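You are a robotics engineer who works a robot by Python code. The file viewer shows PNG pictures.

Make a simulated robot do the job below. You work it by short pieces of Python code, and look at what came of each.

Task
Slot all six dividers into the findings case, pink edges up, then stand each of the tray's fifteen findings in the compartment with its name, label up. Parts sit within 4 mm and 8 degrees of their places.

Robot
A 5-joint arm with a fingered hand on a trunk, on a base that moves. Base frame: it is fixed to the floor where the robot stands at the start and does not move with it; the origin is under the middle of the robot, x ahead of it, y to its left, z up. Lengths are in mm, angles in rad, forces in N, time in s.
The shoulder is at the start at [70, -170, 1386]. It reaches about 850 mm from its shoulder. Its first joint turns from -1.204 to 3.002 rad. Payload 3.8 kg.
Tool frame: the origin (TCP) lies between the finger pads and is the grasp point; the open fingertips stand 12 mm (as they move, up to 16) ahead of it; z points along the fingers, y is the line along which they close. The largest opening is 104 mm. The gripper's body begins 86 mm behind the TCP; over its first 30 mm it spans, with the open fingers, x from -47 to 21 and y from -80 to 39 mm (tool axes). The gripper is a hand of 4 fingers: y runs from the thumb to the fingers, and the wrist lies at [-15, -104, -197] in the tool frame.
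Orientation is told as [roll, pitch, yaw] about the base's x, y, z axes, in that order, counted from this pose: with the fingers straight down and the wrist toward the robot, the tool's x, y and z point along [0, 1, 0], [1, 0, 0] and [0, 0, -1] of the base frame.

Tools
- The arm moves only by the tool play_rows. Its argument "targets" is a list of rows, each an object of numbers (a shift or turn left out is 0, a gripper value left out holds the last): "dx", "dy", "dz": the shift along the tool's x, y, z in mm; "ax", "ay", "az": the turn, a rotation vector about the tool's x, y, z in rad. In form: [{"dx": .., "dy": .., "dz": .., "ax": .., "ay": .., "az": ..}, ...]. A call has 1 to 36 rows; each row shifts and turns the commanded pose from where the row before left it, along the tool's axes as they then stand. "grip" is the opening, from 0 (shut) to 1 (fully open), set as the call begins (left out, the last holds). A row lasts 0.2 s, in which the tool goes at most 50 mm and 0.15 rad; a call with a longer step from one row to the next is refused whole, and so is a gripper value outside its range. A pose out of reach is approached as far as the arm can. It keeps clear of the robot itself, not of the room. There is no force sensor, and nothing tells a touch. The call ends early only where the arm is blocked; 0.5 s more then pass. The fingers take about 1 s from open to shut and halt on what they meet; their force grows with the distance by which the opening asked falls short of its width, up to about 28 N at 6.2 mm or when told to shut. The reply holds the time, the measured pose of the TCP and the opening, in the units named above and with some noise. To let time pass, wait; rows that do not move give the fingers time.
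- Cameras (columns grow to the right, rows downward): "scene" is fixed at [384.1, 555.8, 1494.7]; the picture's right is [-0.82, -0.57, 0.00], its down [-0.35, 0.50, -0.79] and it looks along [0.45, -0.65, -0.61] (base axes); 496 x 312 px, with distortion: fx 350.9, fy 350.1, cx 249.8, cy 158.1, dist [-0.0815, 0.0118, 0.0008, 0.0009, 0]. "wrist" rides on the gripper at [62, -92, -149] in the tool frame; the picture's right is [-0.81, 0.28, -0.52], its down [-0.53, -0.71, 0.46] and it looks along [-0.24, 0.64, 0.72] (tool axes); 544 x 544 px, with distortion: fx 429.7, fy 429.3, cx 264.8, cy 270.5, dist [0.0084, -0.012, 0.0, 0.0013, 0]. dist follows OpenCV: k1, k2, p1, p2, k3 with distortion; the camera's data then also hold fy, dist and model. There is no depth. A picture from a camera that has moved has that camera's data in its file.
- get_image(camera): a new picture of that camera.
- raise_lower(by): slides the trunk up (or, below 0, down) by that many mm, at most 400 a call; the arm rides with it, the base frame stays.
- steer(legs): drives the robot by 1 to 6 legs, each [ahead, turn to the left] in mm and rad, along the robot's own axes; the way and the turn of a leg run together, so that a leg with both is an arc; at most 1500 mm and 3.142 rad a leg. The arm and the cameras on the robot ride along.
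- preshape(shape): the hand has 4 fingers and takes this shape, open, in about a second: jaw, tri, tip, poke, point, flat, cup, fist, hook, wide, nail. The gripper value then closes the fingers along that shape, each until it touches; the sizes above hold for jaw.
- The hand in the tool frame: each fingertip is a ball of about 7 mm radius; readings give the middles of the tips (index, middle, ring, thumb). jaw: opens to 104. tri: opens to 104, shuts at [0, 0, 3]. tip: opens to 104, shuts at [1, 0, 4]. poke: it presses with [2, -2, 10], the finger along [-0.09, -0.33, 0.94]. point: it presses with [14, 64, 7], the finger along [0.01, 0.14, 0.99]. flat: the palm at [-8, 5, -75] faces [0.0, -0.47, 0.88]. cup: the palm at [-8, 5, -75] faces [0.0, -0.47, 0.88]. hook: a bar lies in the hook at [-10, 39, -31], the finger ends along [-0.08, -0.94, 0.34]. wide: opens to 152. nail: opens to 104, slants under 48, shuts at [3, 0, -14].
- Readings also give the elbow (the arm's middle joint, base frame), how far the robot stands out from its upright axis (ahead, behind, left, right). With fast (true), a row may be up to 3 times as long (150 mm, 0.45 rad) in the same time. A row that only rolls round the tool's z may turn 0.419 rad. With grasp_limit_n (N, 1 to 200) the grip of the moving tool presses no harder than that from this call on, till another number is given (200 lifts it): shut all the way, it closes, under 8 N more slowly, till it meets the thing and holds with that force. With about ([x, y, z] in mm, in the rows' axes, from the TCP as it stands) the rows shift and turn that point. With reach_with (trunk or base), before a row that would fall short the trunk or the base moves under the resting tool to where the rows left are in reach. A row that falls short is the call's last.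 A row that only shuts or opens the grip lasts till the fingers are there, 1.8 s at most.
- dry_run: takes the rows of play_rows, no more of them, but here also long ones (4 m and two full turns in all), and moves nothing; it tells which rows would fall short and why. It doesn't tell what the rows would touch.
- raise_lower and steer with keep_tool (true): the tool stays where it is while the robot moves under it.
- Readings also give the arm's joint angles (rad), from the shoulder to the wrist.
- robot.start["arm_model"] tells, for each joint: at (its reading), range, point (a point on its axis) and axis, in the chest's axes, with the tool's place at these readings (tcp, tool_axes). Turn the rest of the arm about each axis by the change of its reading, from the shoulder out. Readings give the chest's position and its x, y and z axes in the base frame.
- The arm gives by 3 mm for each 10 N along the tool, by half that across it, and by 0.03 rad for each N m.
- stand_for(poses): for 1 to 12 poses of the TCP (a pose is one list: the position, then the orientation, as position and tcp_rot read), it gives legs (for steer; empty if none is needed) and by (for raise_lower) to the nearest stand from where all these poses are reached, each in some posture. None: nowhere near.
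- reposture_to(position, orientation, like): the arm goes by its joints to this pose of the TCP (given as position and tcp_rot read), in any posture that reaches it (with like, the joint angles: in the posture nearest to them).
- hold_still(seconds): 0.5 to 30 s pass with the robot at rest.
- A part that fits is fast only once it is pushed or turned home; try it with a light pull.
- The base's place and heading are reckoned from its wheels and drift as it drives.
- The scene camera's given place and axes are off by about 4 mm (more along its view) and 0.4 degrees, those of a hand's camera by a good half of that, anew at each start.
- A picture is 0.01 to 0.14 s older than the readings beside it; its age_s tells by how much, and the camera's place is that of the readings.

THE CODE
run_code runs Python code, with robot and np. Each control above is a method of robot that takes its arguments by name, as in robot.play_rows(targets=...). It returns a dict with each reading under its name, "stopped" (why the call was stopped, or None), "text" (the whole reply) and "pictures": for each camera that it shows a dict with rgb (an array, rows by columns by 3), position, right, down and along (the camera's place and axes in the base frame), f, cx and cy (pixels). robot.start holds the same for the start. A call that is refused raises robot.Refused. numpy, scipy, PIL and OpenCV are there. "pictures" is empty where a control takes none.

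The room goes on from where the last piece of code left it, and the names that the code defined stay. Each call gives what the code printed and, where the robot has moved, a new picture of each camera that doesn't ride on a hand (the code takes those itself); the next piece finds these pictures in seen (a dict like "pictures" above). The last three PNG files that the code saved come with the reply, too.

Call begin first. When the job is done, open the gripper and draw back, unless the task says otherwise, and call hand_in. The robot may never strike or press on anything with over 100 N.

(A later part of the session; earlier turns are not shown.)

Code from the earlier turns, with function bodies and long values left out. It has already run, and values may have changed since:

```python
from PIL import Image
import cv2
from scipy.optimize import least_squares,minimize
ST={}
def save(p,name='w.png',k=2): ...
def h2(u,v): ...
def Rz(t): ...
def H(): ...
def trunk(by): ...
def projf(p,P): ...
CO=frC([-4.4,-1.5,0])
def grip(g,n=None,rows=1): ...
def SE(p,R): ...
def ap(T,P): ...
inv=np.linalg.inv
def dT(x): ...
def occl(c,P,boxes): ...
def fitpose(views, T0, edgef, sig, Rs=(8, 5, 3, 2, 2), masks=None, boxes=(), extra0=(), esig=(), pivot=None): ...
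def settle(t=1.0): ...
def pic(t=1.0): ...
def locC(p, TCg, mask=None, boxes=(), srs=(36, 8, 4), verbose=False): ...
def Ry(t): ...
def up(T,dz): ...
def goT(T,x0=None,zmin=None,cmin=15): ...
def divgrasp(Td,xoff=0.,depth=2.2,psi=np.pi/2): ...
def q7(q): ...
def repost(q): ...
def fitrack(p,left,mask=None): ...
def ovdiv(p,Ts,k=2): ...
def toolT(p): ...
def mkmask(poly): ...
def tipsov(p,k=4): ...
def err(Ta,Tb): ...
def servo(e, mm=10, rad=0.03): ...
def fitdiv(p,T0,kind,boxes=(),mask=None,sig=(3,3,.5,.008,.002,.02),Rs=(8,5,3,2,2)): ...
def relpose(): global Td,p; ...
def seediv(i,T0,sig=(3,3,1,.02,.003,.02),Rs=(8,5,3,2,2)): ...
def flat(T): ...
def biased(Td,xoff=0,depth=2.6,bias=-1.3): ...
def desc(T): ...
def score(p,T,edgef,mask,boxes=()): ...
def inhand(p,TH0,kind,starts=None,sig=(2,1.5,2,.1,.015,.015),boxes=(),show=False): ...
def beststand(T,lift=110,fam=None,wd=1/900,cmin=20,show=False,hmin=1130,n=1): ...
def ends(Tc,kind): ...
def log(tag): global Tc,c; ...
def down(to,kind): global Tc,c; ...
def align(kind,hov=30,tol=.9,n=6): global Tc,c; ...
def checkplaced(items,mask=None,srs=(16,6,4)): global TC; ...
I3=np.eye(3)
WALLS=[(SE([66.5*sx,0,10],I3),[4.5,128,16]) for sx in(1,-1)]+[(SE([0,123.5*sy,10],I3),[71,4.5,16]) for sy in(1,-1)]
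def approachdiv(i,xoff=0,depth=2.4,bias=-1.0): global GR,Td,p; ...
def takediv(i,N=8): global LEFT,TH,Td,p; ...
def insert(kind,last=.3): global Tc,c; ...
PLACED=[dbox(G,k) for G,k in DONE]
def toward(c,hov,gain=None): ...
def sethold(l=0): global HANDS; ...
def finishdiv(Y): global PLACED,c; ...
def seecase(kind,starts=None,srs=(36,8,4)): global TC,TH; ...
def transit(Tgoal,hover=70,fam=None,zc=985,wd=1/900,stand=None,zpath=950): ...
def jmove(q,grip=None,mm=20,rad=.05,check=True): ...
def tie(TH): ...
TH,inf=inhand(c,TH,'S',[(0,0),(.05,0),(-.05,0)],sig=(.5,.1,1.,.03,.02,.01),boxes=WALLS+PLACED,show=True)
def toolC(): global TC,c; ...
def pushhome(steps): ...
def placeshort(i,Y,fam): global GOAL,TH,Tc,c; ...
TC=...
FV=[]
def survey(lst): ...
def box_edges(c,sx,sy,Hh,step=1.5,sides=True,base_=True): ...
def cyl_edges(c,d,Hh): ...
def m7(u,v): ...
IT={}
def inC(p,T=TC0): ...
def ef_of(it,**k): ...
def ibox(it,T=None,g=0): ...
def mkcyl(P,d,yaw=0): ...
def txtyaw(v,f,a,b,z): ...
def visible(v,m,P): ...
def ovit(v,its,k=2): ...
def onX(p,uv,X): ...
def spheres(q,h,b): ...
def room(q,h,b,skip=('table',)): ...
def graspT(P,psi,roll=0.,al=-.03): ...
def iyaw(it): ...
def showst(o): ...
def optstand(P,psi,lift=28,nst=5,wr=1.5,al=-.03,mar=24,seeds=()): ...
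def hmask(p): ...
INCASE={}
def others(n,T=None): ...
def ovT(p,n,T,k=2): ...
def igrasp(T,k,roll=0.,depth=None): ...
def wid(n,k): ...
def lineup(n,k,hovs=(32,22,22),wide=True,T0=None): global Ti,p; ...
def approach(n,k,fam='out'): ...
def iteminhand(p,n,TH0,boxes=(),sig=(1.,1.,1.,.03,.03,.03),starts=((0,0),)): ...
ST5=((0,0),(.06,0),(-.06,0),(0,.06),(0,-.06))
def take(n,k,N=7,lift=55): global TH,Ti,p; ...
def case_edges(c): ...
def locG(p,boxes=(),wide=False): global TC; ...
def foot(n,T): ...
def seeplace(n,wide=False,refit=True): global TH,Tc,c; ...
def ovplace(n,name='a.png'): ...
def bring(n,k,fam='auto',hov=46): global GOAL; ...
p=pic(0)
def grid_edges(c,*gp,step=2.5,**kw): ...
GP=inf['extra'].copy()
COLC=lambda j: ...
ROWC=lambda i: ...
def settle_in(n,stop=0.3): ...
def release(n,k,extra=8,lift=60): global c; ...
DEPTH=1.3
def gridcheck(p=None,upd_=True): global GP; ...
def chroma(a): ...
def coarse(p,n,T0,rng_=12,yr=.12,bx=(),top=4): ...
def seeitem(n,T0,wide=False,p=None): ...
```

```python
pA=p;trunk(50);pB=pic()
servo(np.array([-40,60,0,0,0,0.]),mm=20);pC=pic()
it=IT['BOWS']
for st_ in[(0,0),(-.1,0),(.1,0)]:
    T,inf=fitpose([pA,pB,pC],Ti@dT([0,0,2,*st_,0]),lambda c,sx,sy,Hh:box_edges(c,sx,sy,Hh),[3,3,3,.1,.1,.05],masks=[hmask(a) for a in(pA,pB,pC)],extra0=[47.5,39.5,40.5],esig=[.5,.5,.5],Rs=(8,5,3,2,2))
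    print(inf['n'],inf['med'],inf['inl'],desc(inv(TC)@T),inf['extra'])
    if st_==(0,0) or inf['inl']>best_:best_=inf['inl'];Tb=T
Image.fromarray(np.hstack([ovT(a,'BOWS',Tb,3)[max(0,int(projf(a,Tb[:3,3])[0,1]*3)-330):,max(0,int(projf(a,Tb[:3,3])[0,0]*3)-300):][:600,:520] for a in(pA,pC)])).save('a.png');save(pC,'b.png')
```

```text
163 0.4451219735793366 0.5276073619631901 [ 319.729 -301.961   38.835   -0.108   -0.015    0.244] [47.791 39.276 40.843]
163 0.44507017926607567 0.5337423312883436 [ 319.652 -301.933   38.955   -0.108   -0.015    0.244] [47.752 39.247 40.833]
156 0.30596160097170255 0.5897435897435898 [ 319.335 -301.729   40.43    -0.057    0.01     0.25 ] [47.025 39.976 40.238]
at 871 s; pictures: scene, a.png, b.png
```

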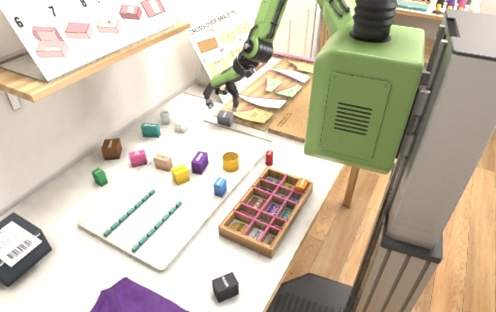

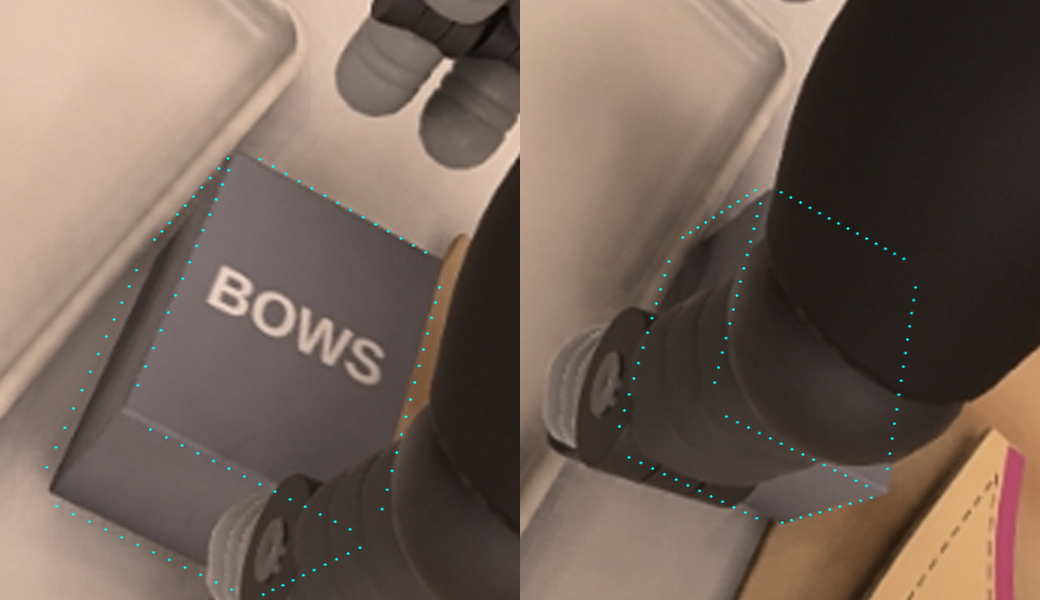

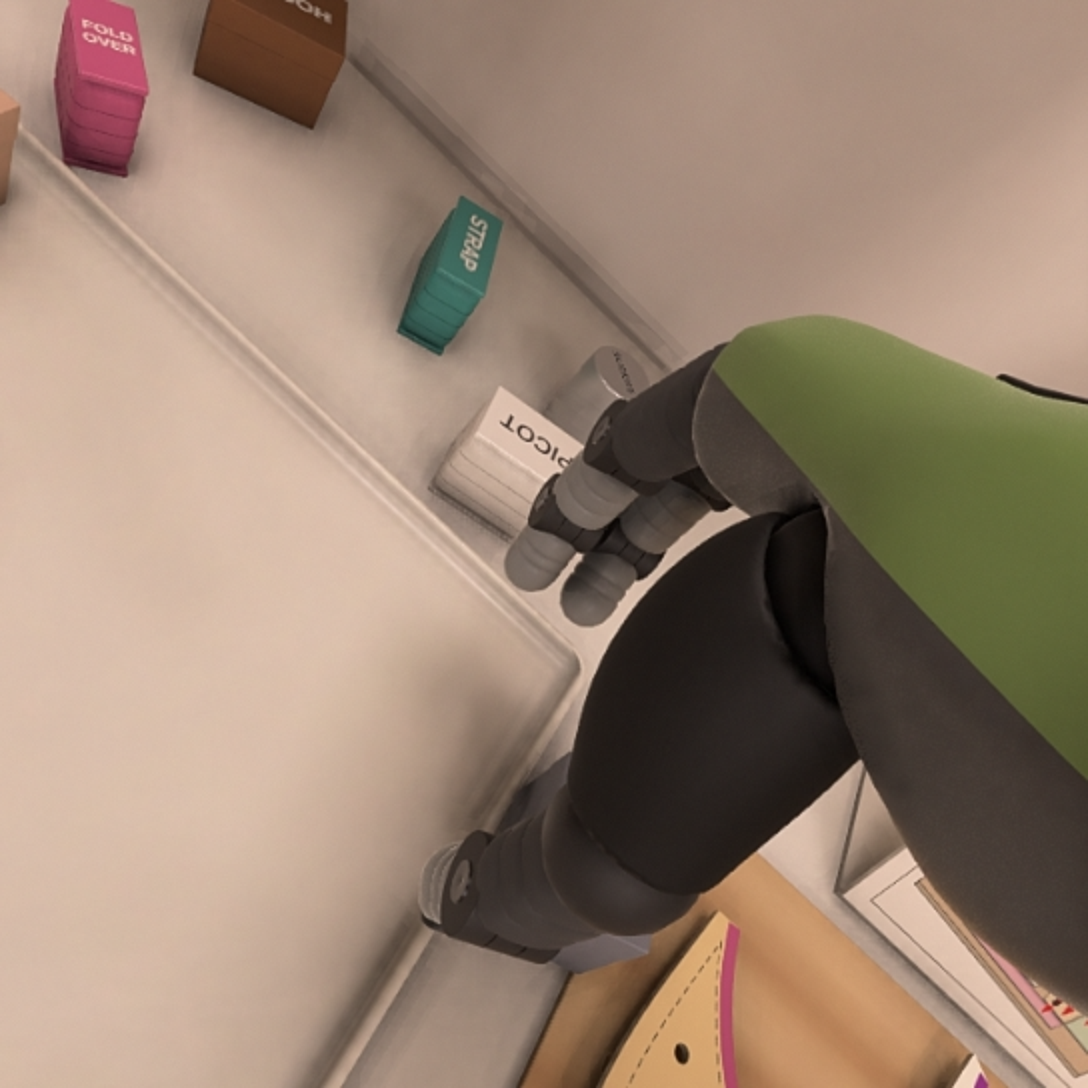

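```python
a_,b_,H_=23.75,19.75,40.5
def pnp(obs,T0):
    def res(x):
        T=T0@dT(x);return np.concatenate([projf(v,ap(T,P))[0]-h2(*uv) for v,P,uv in obs])
    o=least_squares(res,np.zeros(6),x_scale=[1,1,1,.02,.02,.02]);return T0@dT(o.x),o.fun.round(1)
T1,r1=pnp([(pA,(a_,b_,0),(436,615)),(pA,(a_,-b_,0),(576,686)),(pA,(-a_,b_,0),(363,789)),(pA,(-a_,b_,-H_),(314,839)),(pC,(-a_,-b_,0),(648,952)),(pC,(-a_,-b_,-H_),(570,971))],Ti);print(desc(inv(TC)@T1),r1)
v=FV[-1]
T2,r2=pnp([(v,(a_,b_,0),(394,351)),(v,(a_,-b_,0),(465,422)),(v,(-a_,-b_,0),(427,503)),(v,(-a_,b_,0),(347,430)),(v,(-a_,b_,-H_),(283,470)),(v,(-a_,-b_,-H_),(357,536))],IT['BOWS']['T']);print(desc(T2),r2)
T,inf=fitpose([pA,pB,pC],T1,ef_of(it),[1,1,1,.03,.03,.03],masks=[hmask(a) for a in(pA,pB,pC)],Rs=(2,2));print(inf['n'],inf['med'],inf['inl'],desc(inv(TC)@T))
print(ap(inv(TC)@T,[[a_*i,b_*j,-H_] for i in(1,-1) for j in(1,-1)]))
Tb=T
Image.fromarray(np.hstack([ovT(a,'BOWS',Tb,3)[max(0,int(projf(a,Tb[:3,3])[0,1]*3)-330):,max(0,int(projf(a,Tb[:3,3])[0,0]*3)-300):][:600,:520] for a in(pA,pB)])).save('a.png')
```

```text
[ 321.556 -302.158   37.374   -0.086   -0.005    0.256] [ 1.3 -1.1  0.4  0.3  0.5  0.7 -1.7  1.3 -2.4 -1.2  1.9 -0.5]
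[ 324.029 -302.385   35.078   -0.097   -0.001    0.248] [ 0.5 -0.2 -0.5 -0.1 -0.6  0.1  0.3 -0.1 -0.4  0.2  0.7  0.2]
166 0.46056637808318235 0.5240963855421686 [ 320.879 -302.191   37.718   -0.105   -0.016    0.24 ]
[[ 340.941 -281.435   -4.247]
 [ 350.219 -319.605   -0.101]
 [ 294.809 -292.73    -5.005]
 [ 304.088 -330.901   -0.859]]
at 871 s; pictures: a.png
```

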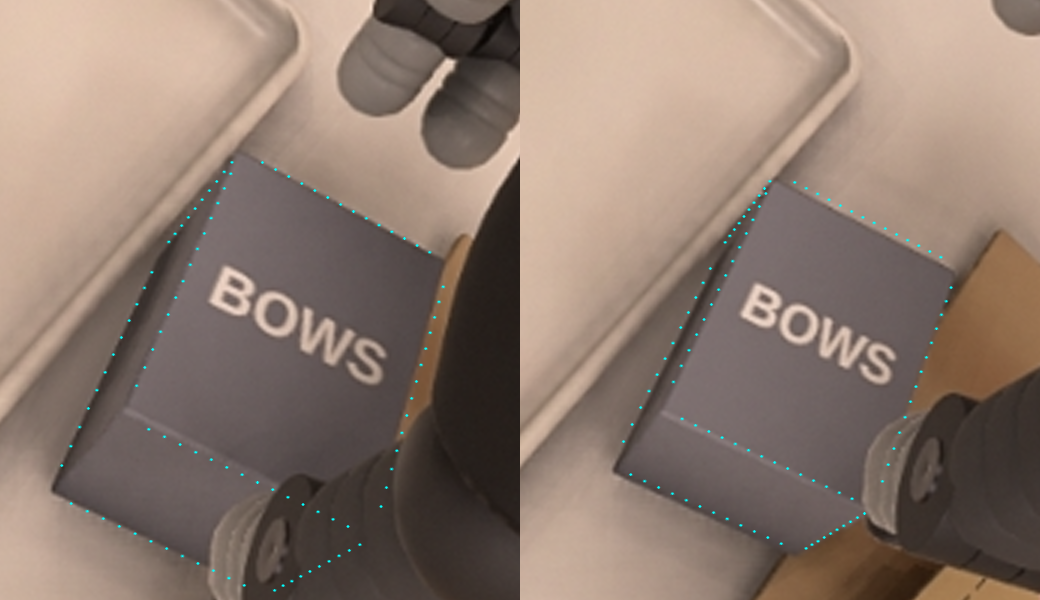

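```python
def igrasp(T,k,roll=0.,depth=None):
    return T@graspT([0,0,-(DEPTH if depth is None else depth)],k*np.pi/2,roll)
_flat=flat
def seeitem(n,T0,wide=False,p=None):
    it=IT[n];p=p or pic();m=hmask(p);ef=ef_of(it)
    D=T0@inv(it['T']);bx=[ibox(o,D@o['T']) for k_,o in IT.items() if k_!=n and k_ not in INCASE]
    tl=Rz(-iyaw(it))@it['T'][:3,:3] if it.get('tilt') else I3
    T0=SE([T0[0,3],T0[1,3],CO[2]+it['T'][2,3]],flat(T0)[:3,:3]@tl)
    cs,T1=coarse(p,n,T0,12 if wide else 3.75,.12 if wide else .03,bx)
    T,inf=fitpose([p],T1,ef,[1.5,1.5,.7,.002,.002,1e-4 if it['cyl'] else .025],masks=[m],boxes=bx,Rs=(3,2,2))
    print('  see',n,round(cs,2),inf['n'],round(inf['med'],2),round(score(p,T,ef,m,bx)),'shift',(T[:3,3]-T0[:3,3]).round(1),'yaw',round(float(err(T,T0)[5]),3))
    return p,SE(T[:3,3],flat(T)[:3,:3]@tl)
IT['BOWS'].update(T=SE([322,-302.3,35.6],T2[:3,:3]),tilt=True)
goT(up(igrasp(TC@IT['BOWS']['T'],0),55));lineup('BOWS',0)
```

```text
see BOWS 1.15 89 0.25 52 shift [ 0.4 -0.1 -0.4] yaw -0.007
  see BOWS 1.1 81 0.24 46 shift [ 0.8 -2.3 -0.4] yaw -0.0
  see BOWS 1.1 77 0.28 44 shift [-1.1 -0.2 -0.7] yaw -0.001
  left [  0.328  -0.119 -22.426  -0.001  -0.005   0.002]
at 880 s; pictures: scene, a.png
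```

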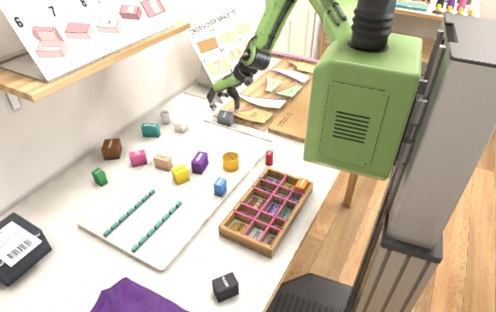

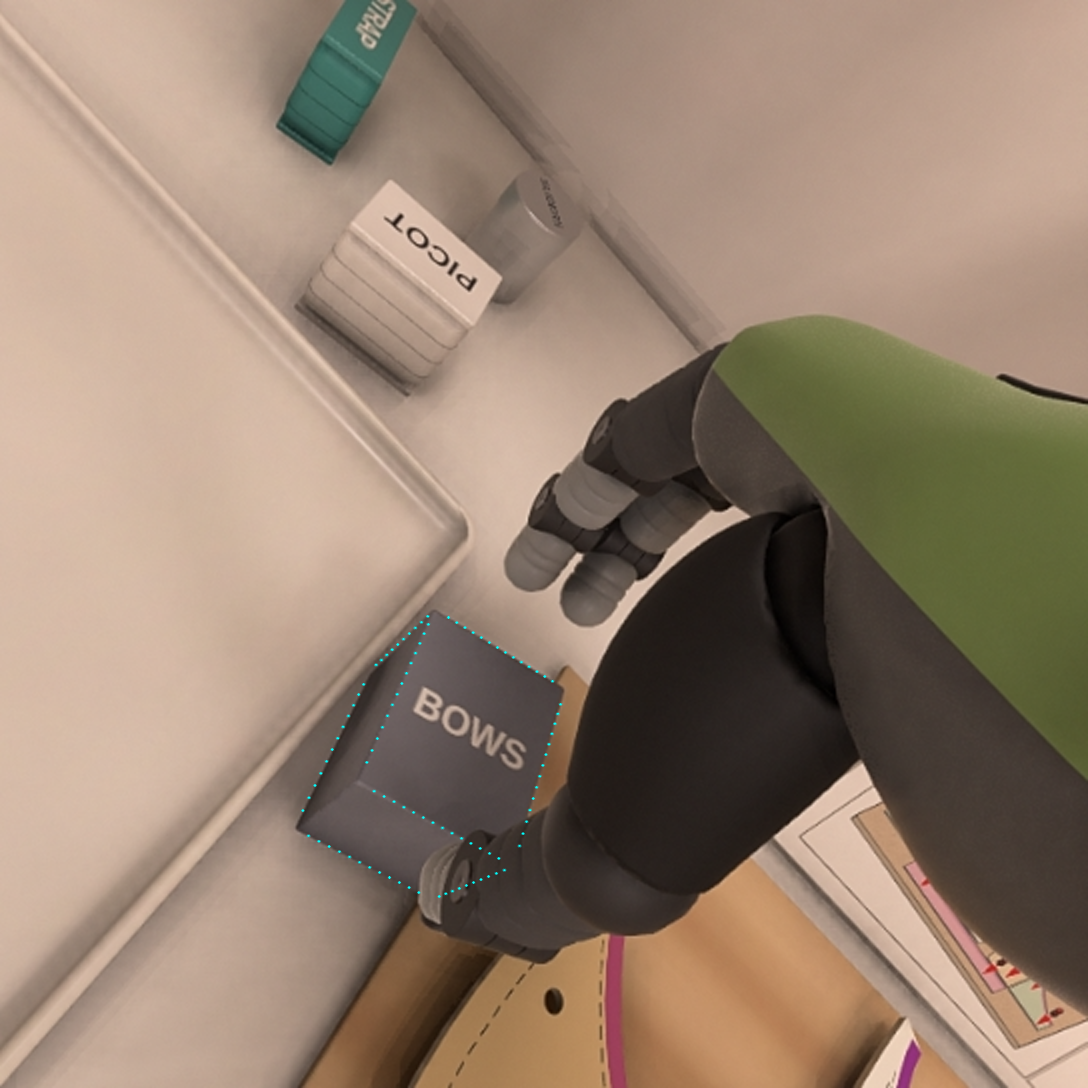

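```python
take('BOWS',0)
import shutil;shutil.copy('a.png','b.png')
f=ap(inv(TH),ST['fingertips'])[[0,1,3]]
assert ST['opening']>40 and f[:,2].max()<-2.5
bring('BOWS',0)
```

```text
see BOWS 0.82 54 0.27 28 shift [-0.5  1.9  0.1] yaw -0.005
  tips [[36.9, 9.4, -4.4], [37.6, -7.3, -4.2], [-38.7, 1.0, -4.8]]
  held 42.6 48 0.14 29 tilt [-0.119  0.009] tips [[29.1, 9.7, -3.6], [28.8, -7.2, -5.1], [-29.9, 0.3, -5.8]]
stand [297.973 175.268   0.118] [  -0.869    2.127    2.278   -0.681    2.144 1201.243] (425, -300, 0) [  0.23  73.59 290.43]
nav [[0.0, -0.89], [-349.39, 0.0], [0.0, 0.79], [160.0, 0.0]] err [ 3.727 -1.068  0.007]
  case 307 0.04 267 [ 3.1 -1.5  1.7] item 48 0.22 29 err [-4.634  0.49  59.669  0.012 -0.023  0.017] foot [4.1 1.4]
  case 285 0.04 250 [-2.1  0.6  0.1] item 48 0.23 26 err [-0.291  0.06  45.8    0.011  0.004 -0.009] foot [0.6 0.7]
at 905 s; pictures: scene, b.png, a.png
```

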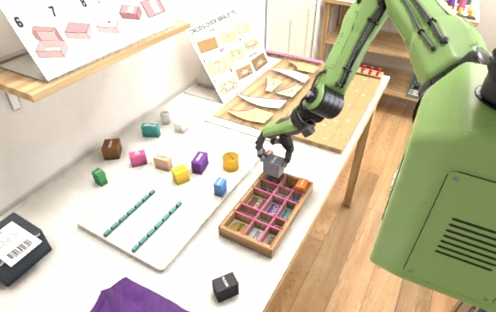

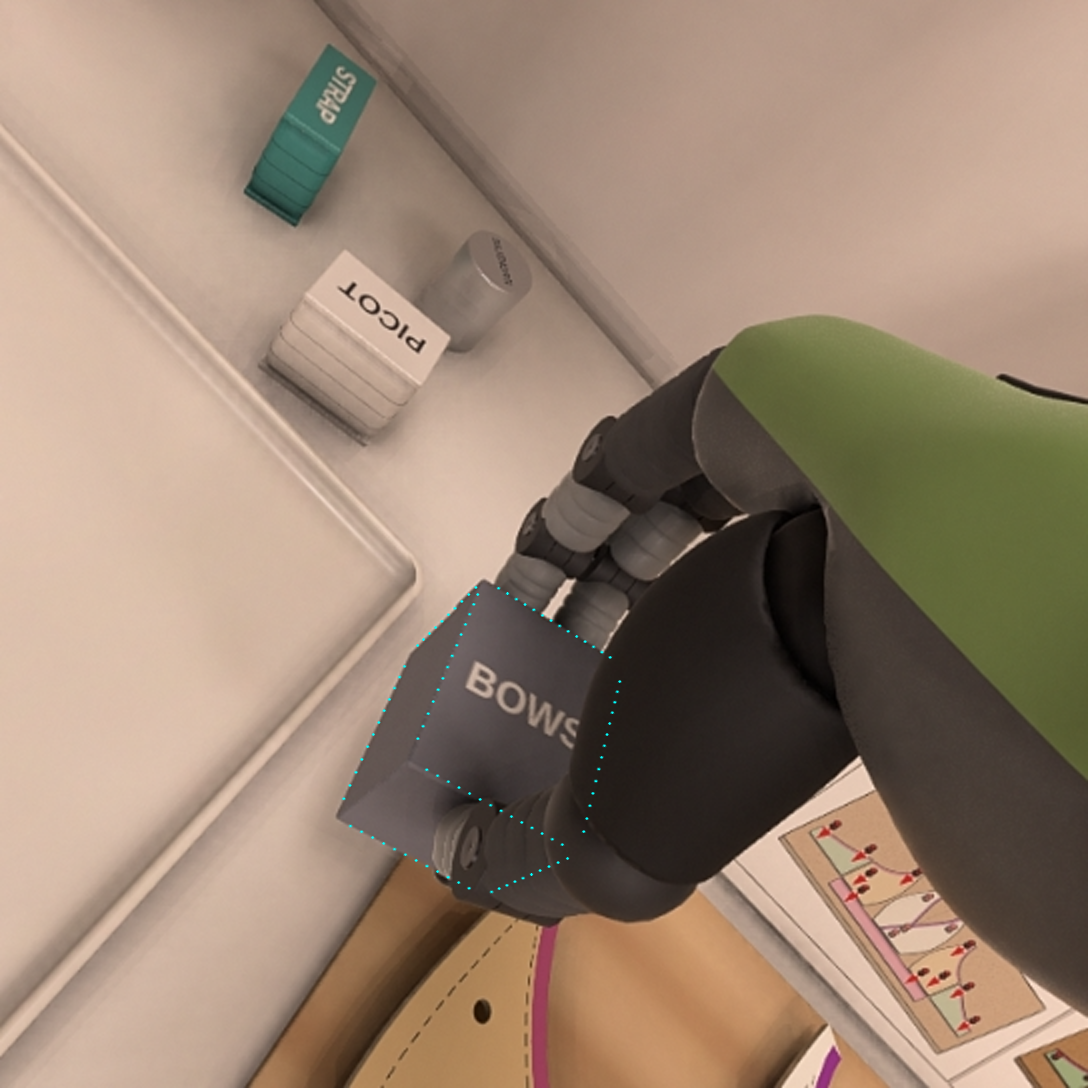

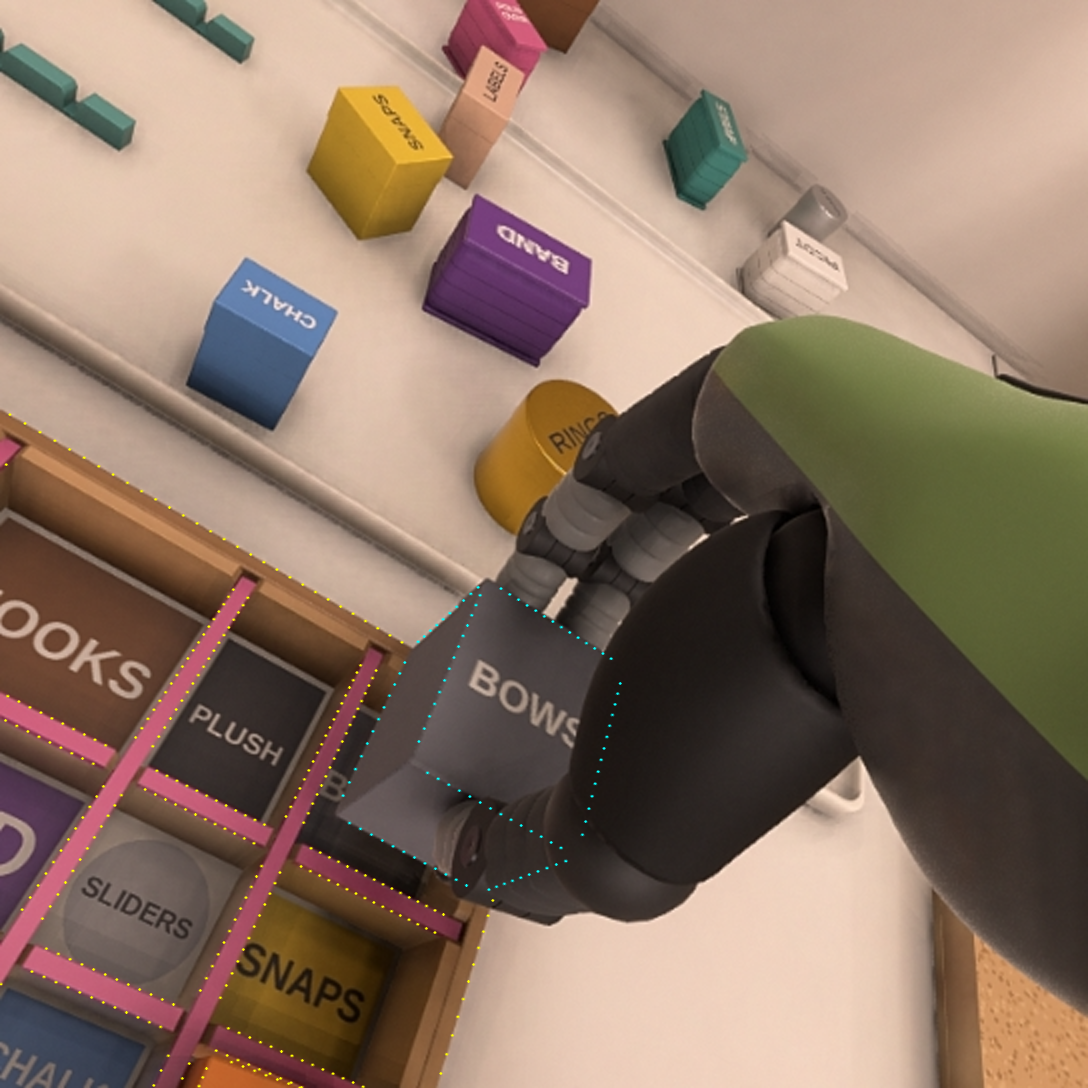

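```python
ok=settle_in('BOWS',stop=1.3);print(ok)
if ok:
    release('BOWS',0);IT['BOWS']['tilt']=False
    approach('RINGS',0)
```

```text
case 290 0.04 247 [-0.  -0.1  0. ] item 48 0.20 27 err [-0.23  -0.071 45.708  0.014  0.005 -0.01 ] foot [0.6 0.7]
  case 257 0.04 215 [ 0.5  0.3 -0.4] item 48 0.14 31 err [-0.213 -0.129 30.083  0.016 -0.001 -0.001] foot [0.2 0.6]
  case 254 0.05 204 [-0.2  0.1  0.1]  err [ 0.009 -0.629 21.725  0.017 -0.004 -0.   ] foot [0.2 0.1]
  case 249 0.05 198 [-0.7 -1.1  0.5]  err [ 0.058 -0.195 10.082  0.018  0.001 -0.001] foot [0.  0.6]
  case 249 0.07 198 [1.4 1.2 1.2]  err [-0.135 -0.587  1.91   0.017 -0.001 -0.001] foot [0.1 0.1]
True
  placed BOWS case 264 0.04 item 54 0.09 [-0.521  0.504  1.138  0.001 -0.01   0.001]
stand [372.513 205.954   0.158] [  -0.735    2.168    1.662    0.624    1.37  1127.536] (475, -350, 60) [  0.37  80.12 239.11]
nav [[0.0, 0.29], [80.01, 0.0], [0.0, -0.25]] err [-1.513 -0.454  0.001]
  see RINGS 0.82 77 0.25 45 shift [ 0.2  0.6 -0.8] yaw 0.0
  see RINGS 0.8 68 0.24 39 shift [0.5 0.1 0.1] yaw -0.0
  see RINGS 0.76 59 0.21 33 shift [ 1.   0.3 -0.5] yaw 0.0
  left [  0.501  -0.196 -21.763  -0.003  -0.001   0.002]
at 936 s; pictures: scene, b.png, a.png
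```

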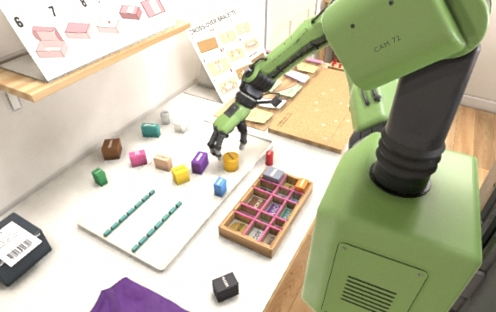

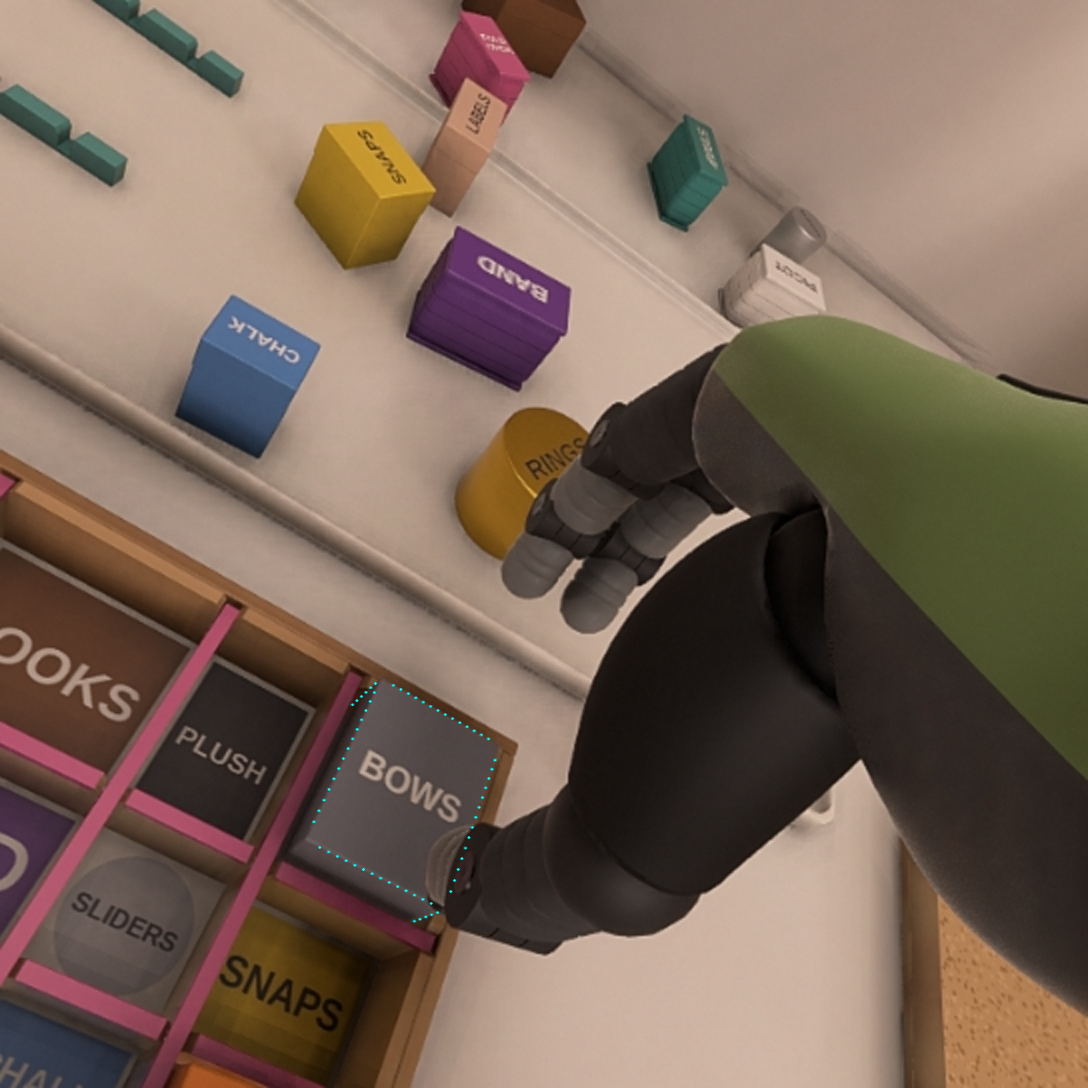

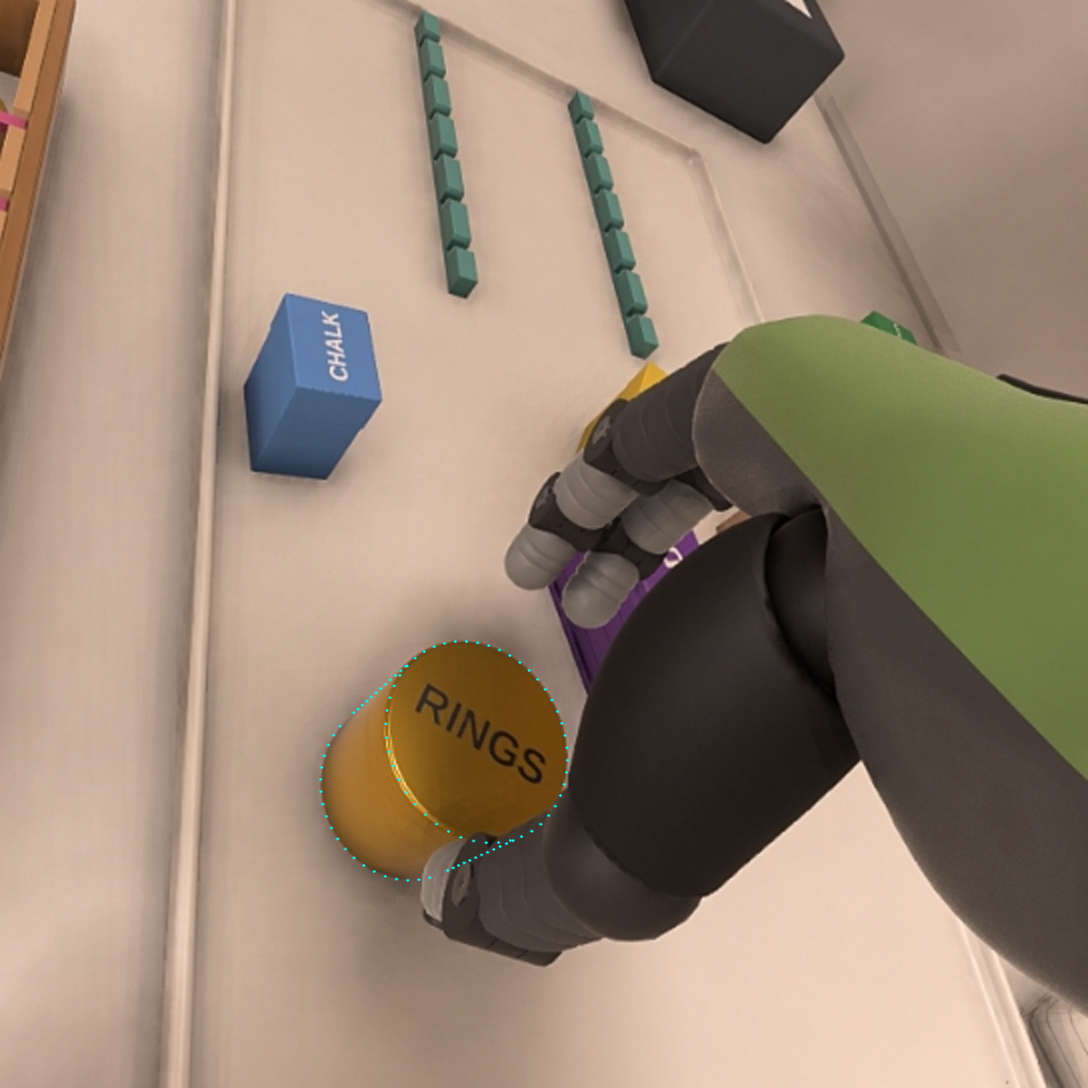

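```python
def take(n,k,N=7,lift=55):
    global p,Ti,TH
    trunk(err(igrasp(Ti,k),toolT(p))[2]);p=pic(.5);TH0=inv(toolT(p))@Ti
    p,T2=seeitem(n,Ti,p=p);e=err(T2,Ti)
    if np.abs(e[:3]).max()<2.5:TH0=inv(toolT(p))@T2
    print('  tips',ap(inv(TH0),ST['fingertips'])[[0,1,3]].round(1).tolist())
    grip(0,n=N);settle(.5);trunk(5);trunk(lift-5);p=pic(.5)
    f=np.array(ST['fingertips']);TH0[1,3]=((f[0,1]+f[1,1])/2+f[3,1])/2
    if IT[n]['cyl']:
        r_=IT[n]['sx']/2+6;TH0[1,3]+=(r_-np.sqrt(r_**2-((f[0,0]-f[1,0])/2)**2))/2;TH0[0,3]=(f[0,0]+f[1,0])/2
    TH,inf=iteminhand(p,n,TH0,starts=ST5);t=ap(inv(TH),f)[[0,1,3]]
    print('  held',ST['opening'],inf['n'],round(inf['med'],2),round(inf['sc']),'tilt',desc(toolT(p)@TH)[3:5],'tips',t.round(1).tolist())
    Image.fromarray(ovT(p,n,toolT(p)@TH)).save('b.png')
    return ST['opening']>wid(n,k)-9 and t[:,2].max()<-2 and inf['sc']>12
if take('RINGS',0): bring('RINGS',0)
```

```text
see RINGS 0.71 52 0.34 25 shift [-1.  -1.2  0.1] yaw 0.0
  tips [[38.1, 8.9, -4.0], [37.6, -9.0, -3.4], [-38.9, -0.8, -5.1]]
  held 41.0 46 0.21 33 tilt [-0.009 -0.014] tips [[28.1, 8.5, -4.6], [27.0, -9.7, -4.7], [-30.3, 0.2, -4.5]]
stand [282.761 342.468   0.107] [  -0.906    2.322    2.326   -0.749    2.326 1194.195] (425, -275, 0) [  0.2   70.59 122.55]
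nav [[0.0, -0.61], [-276.67, 0.0], [0.0, 0.56], [160.0, 0.0]] err [-2.961 -3.768  0.001]
  case 293 0.05 229 [ 0.5 -3.   1.2] item 45 0.22 30 err [ 2.717  3.285 58.858 -0.041  0.02  -0.003] foot [1.9 1.6]
  case 288 0.07 206 [ 0.2 -0.2  0.5] item 45 0.11 34 err [-0.373  0.099 45.574 -0.003 -0.002 -0.004] foot [0.3 0. ]
at 960 s; pictures: scene, b.png, a.png
```

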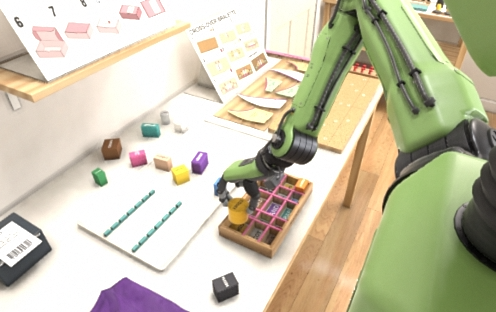

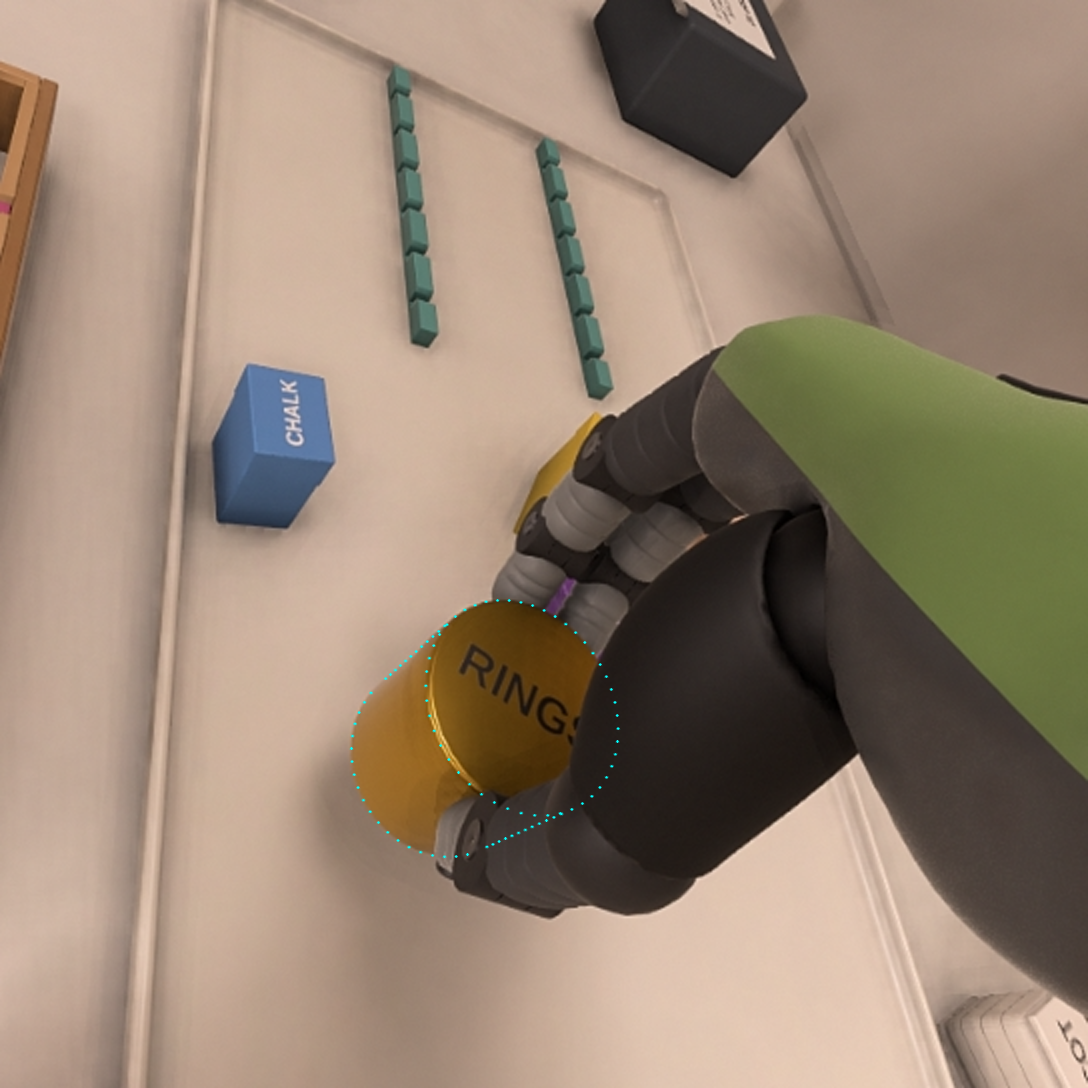

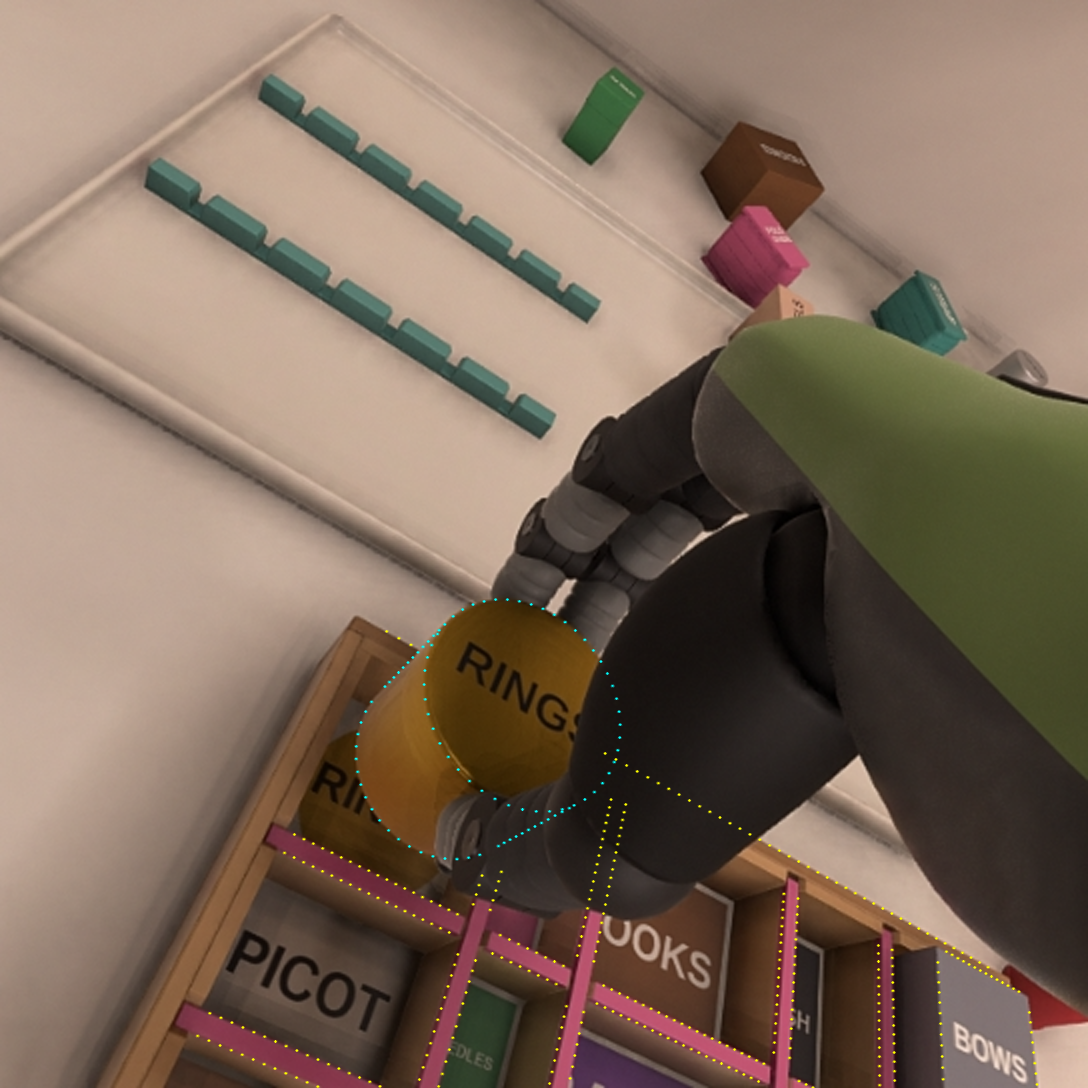

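```python
ok=settle_in('RINGS',stop=1.3);print(ok)
if ok:
    release('RINGS',0)
    approach('BAND',2)
```

```text
case 287 0.07 213 [-0.  -0.   0.5] item 45 0.12 34 err [-0.207 -0.105 45.613  0.005  0.001 -0.004] foot [0.2 0.1]
  case 260 0.17 175 [-1.5 -0.5 -0. ] item 44 0.15 32 err [ 0.586 -0.385 30.345  0.008  0.011 -0.004] foot [0.1 0.1]
  case 247 0.22 155 [ 0.6  0.5 -0.4]  err [ 0.151 -0.149 21.593  0.006  0.008 -0.004] foot [0.2 0.1]
  case 225 0.23 144 [-0.3 -0.3  0.9]  err [ 0.5   -0.296 10.55   0.007  0.01  -0.005] foot [0.1 0. ]
  case 202 0.23 127 [1.  0.7 0.7]  err [ 0.254 -0.553  1.457  0.008  0.006 -0.004] foot [0.  0.2]
True
  placed RINGS case 303 0.06 item 58 0.24 [-0.21   0.069 -0.155 -0.012 -0.003 -0.   ]
stand [446.98  277.219   0.068] [  -0.779    2.25     1.975   -0.195    2.054 1157.655] (500, -325, 15) [  0.28 114.91 158.11]
nav [[0.0, -0.46], [176.18, 0.0], [0.0, 0.42]] err [-0.18   0.881  0.01 ]
  see BAND 1.09 73 0.12 41 shift [-0.3  2.6 -0.3] yaw -0.004
  see BAND 1.09 69 0.13 39 shift [ 0.7  1.8 -0.3] yaw -0.001
  see BAND 1.03 64 0.13 35 shift [-1.  -2.5 -0.6] yaw -0.004
  see BAND 1.04 65 0.15 35 shift [0.  0.7 0.3] yaw 0.005
  left [  0.368   0.133 -22.53    0.005   0.004   0.009]
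at 992 s; pictures: scene, b.png, a.png
```

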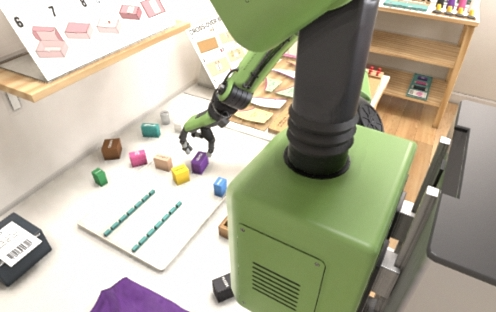

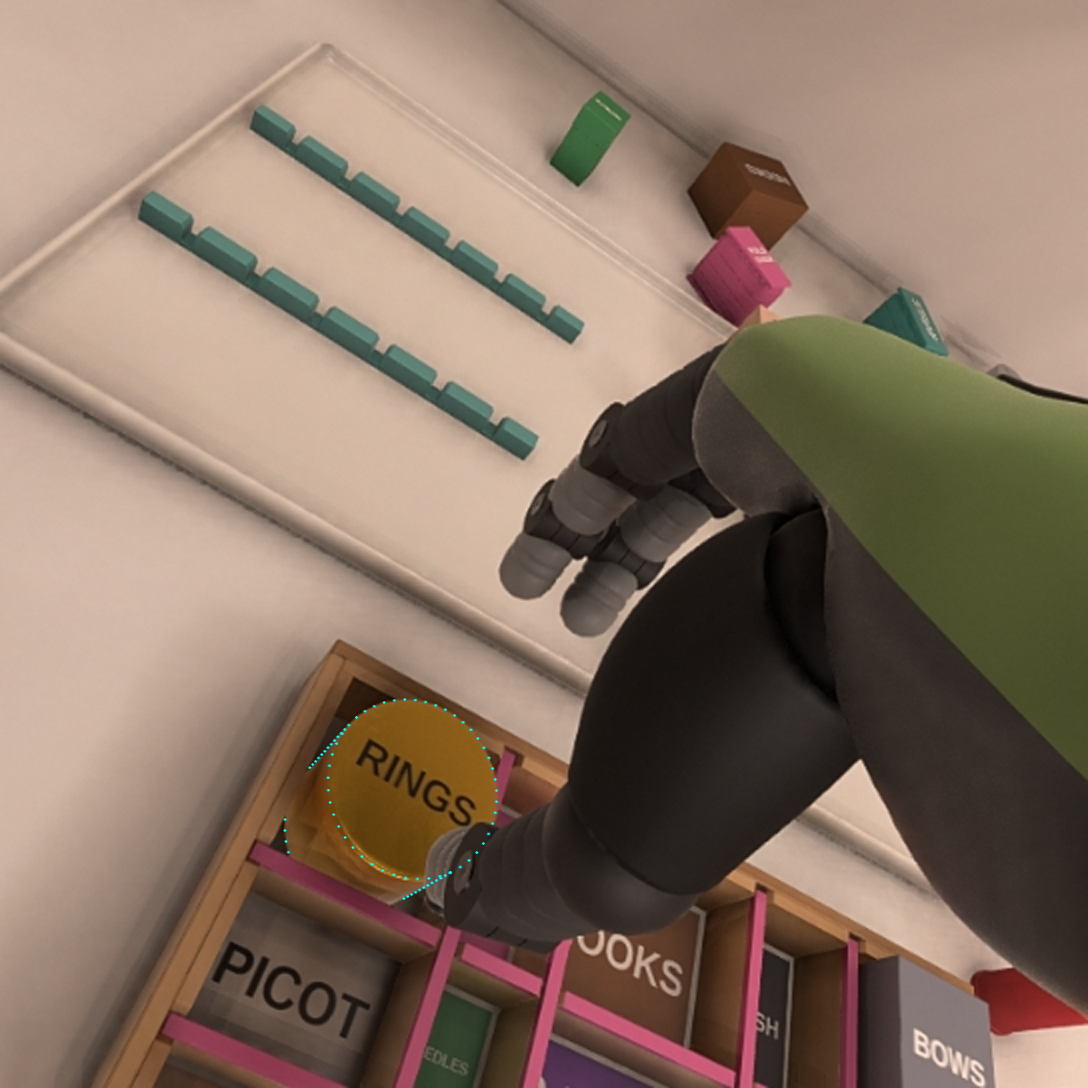

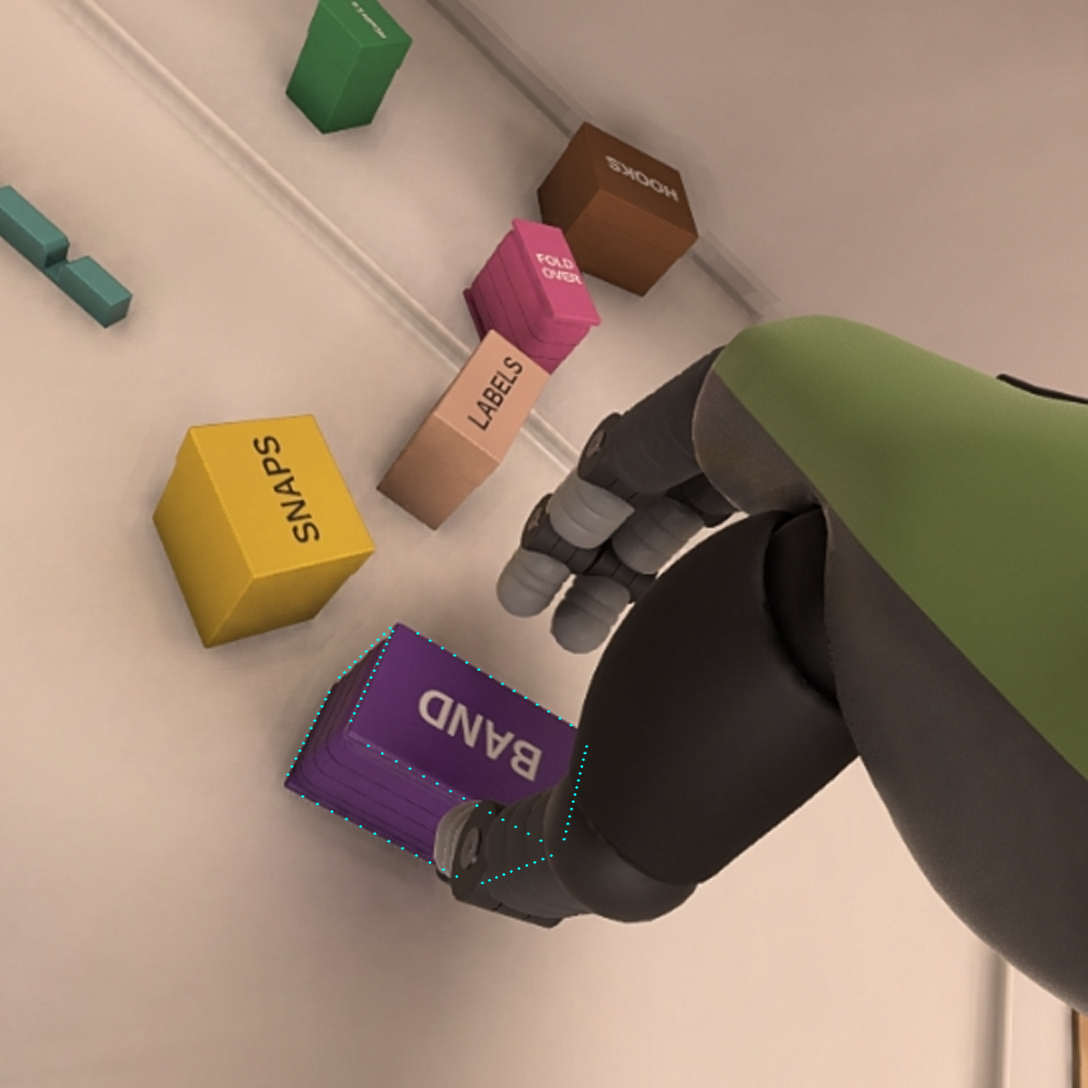

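```python
if take('BAND',2): bring('BAND',2)
```

```text
see BAND 0.85 58 0.2 31 shift [ 0.5 -0.5 -0.9] yaw -0.0
  tips [[-31.2, -8.5, -5.3], [-29.8, 7.9, -5.5], [30.7, -0.9, -6.1]]
  held 26.5 50 0.13 35 tilt [0.033 0.008] tips [[-21.3, -8.4, -5.6], [-20.8, 9.0, -6.2], [20.2, -0.1, -5.7]]
stand [ 368.649 -316.694    1.424] [  -0.942    2.366    1.834    0.755    0.766 1187.368] (375, -275, 105) [  0.2   92.47 126.63]
nav [[-80.0, 0.0], [0.0, 1.47], [-748.14, 0.0], [0.0, -0.12], [160.0, 0.0]] err [-10.049  -1.906  -0.021]
  case 507 0.22 343 [-3.5 -4.  -0. ] item 49 0.25 28 err [ 3.421  2.118 57.828 -0.045  0.001  0.018] foot [3.9 0.6]
  case 528 0.23 335 [-0.8 -0.1 -0.1] item 49 0.18 31 err [ 0.068  0.011 46.186  0.002 -0.002  0.004] foot [0.3 0.2]
at 1021 s; pictures: scene, b.png, a.png
```

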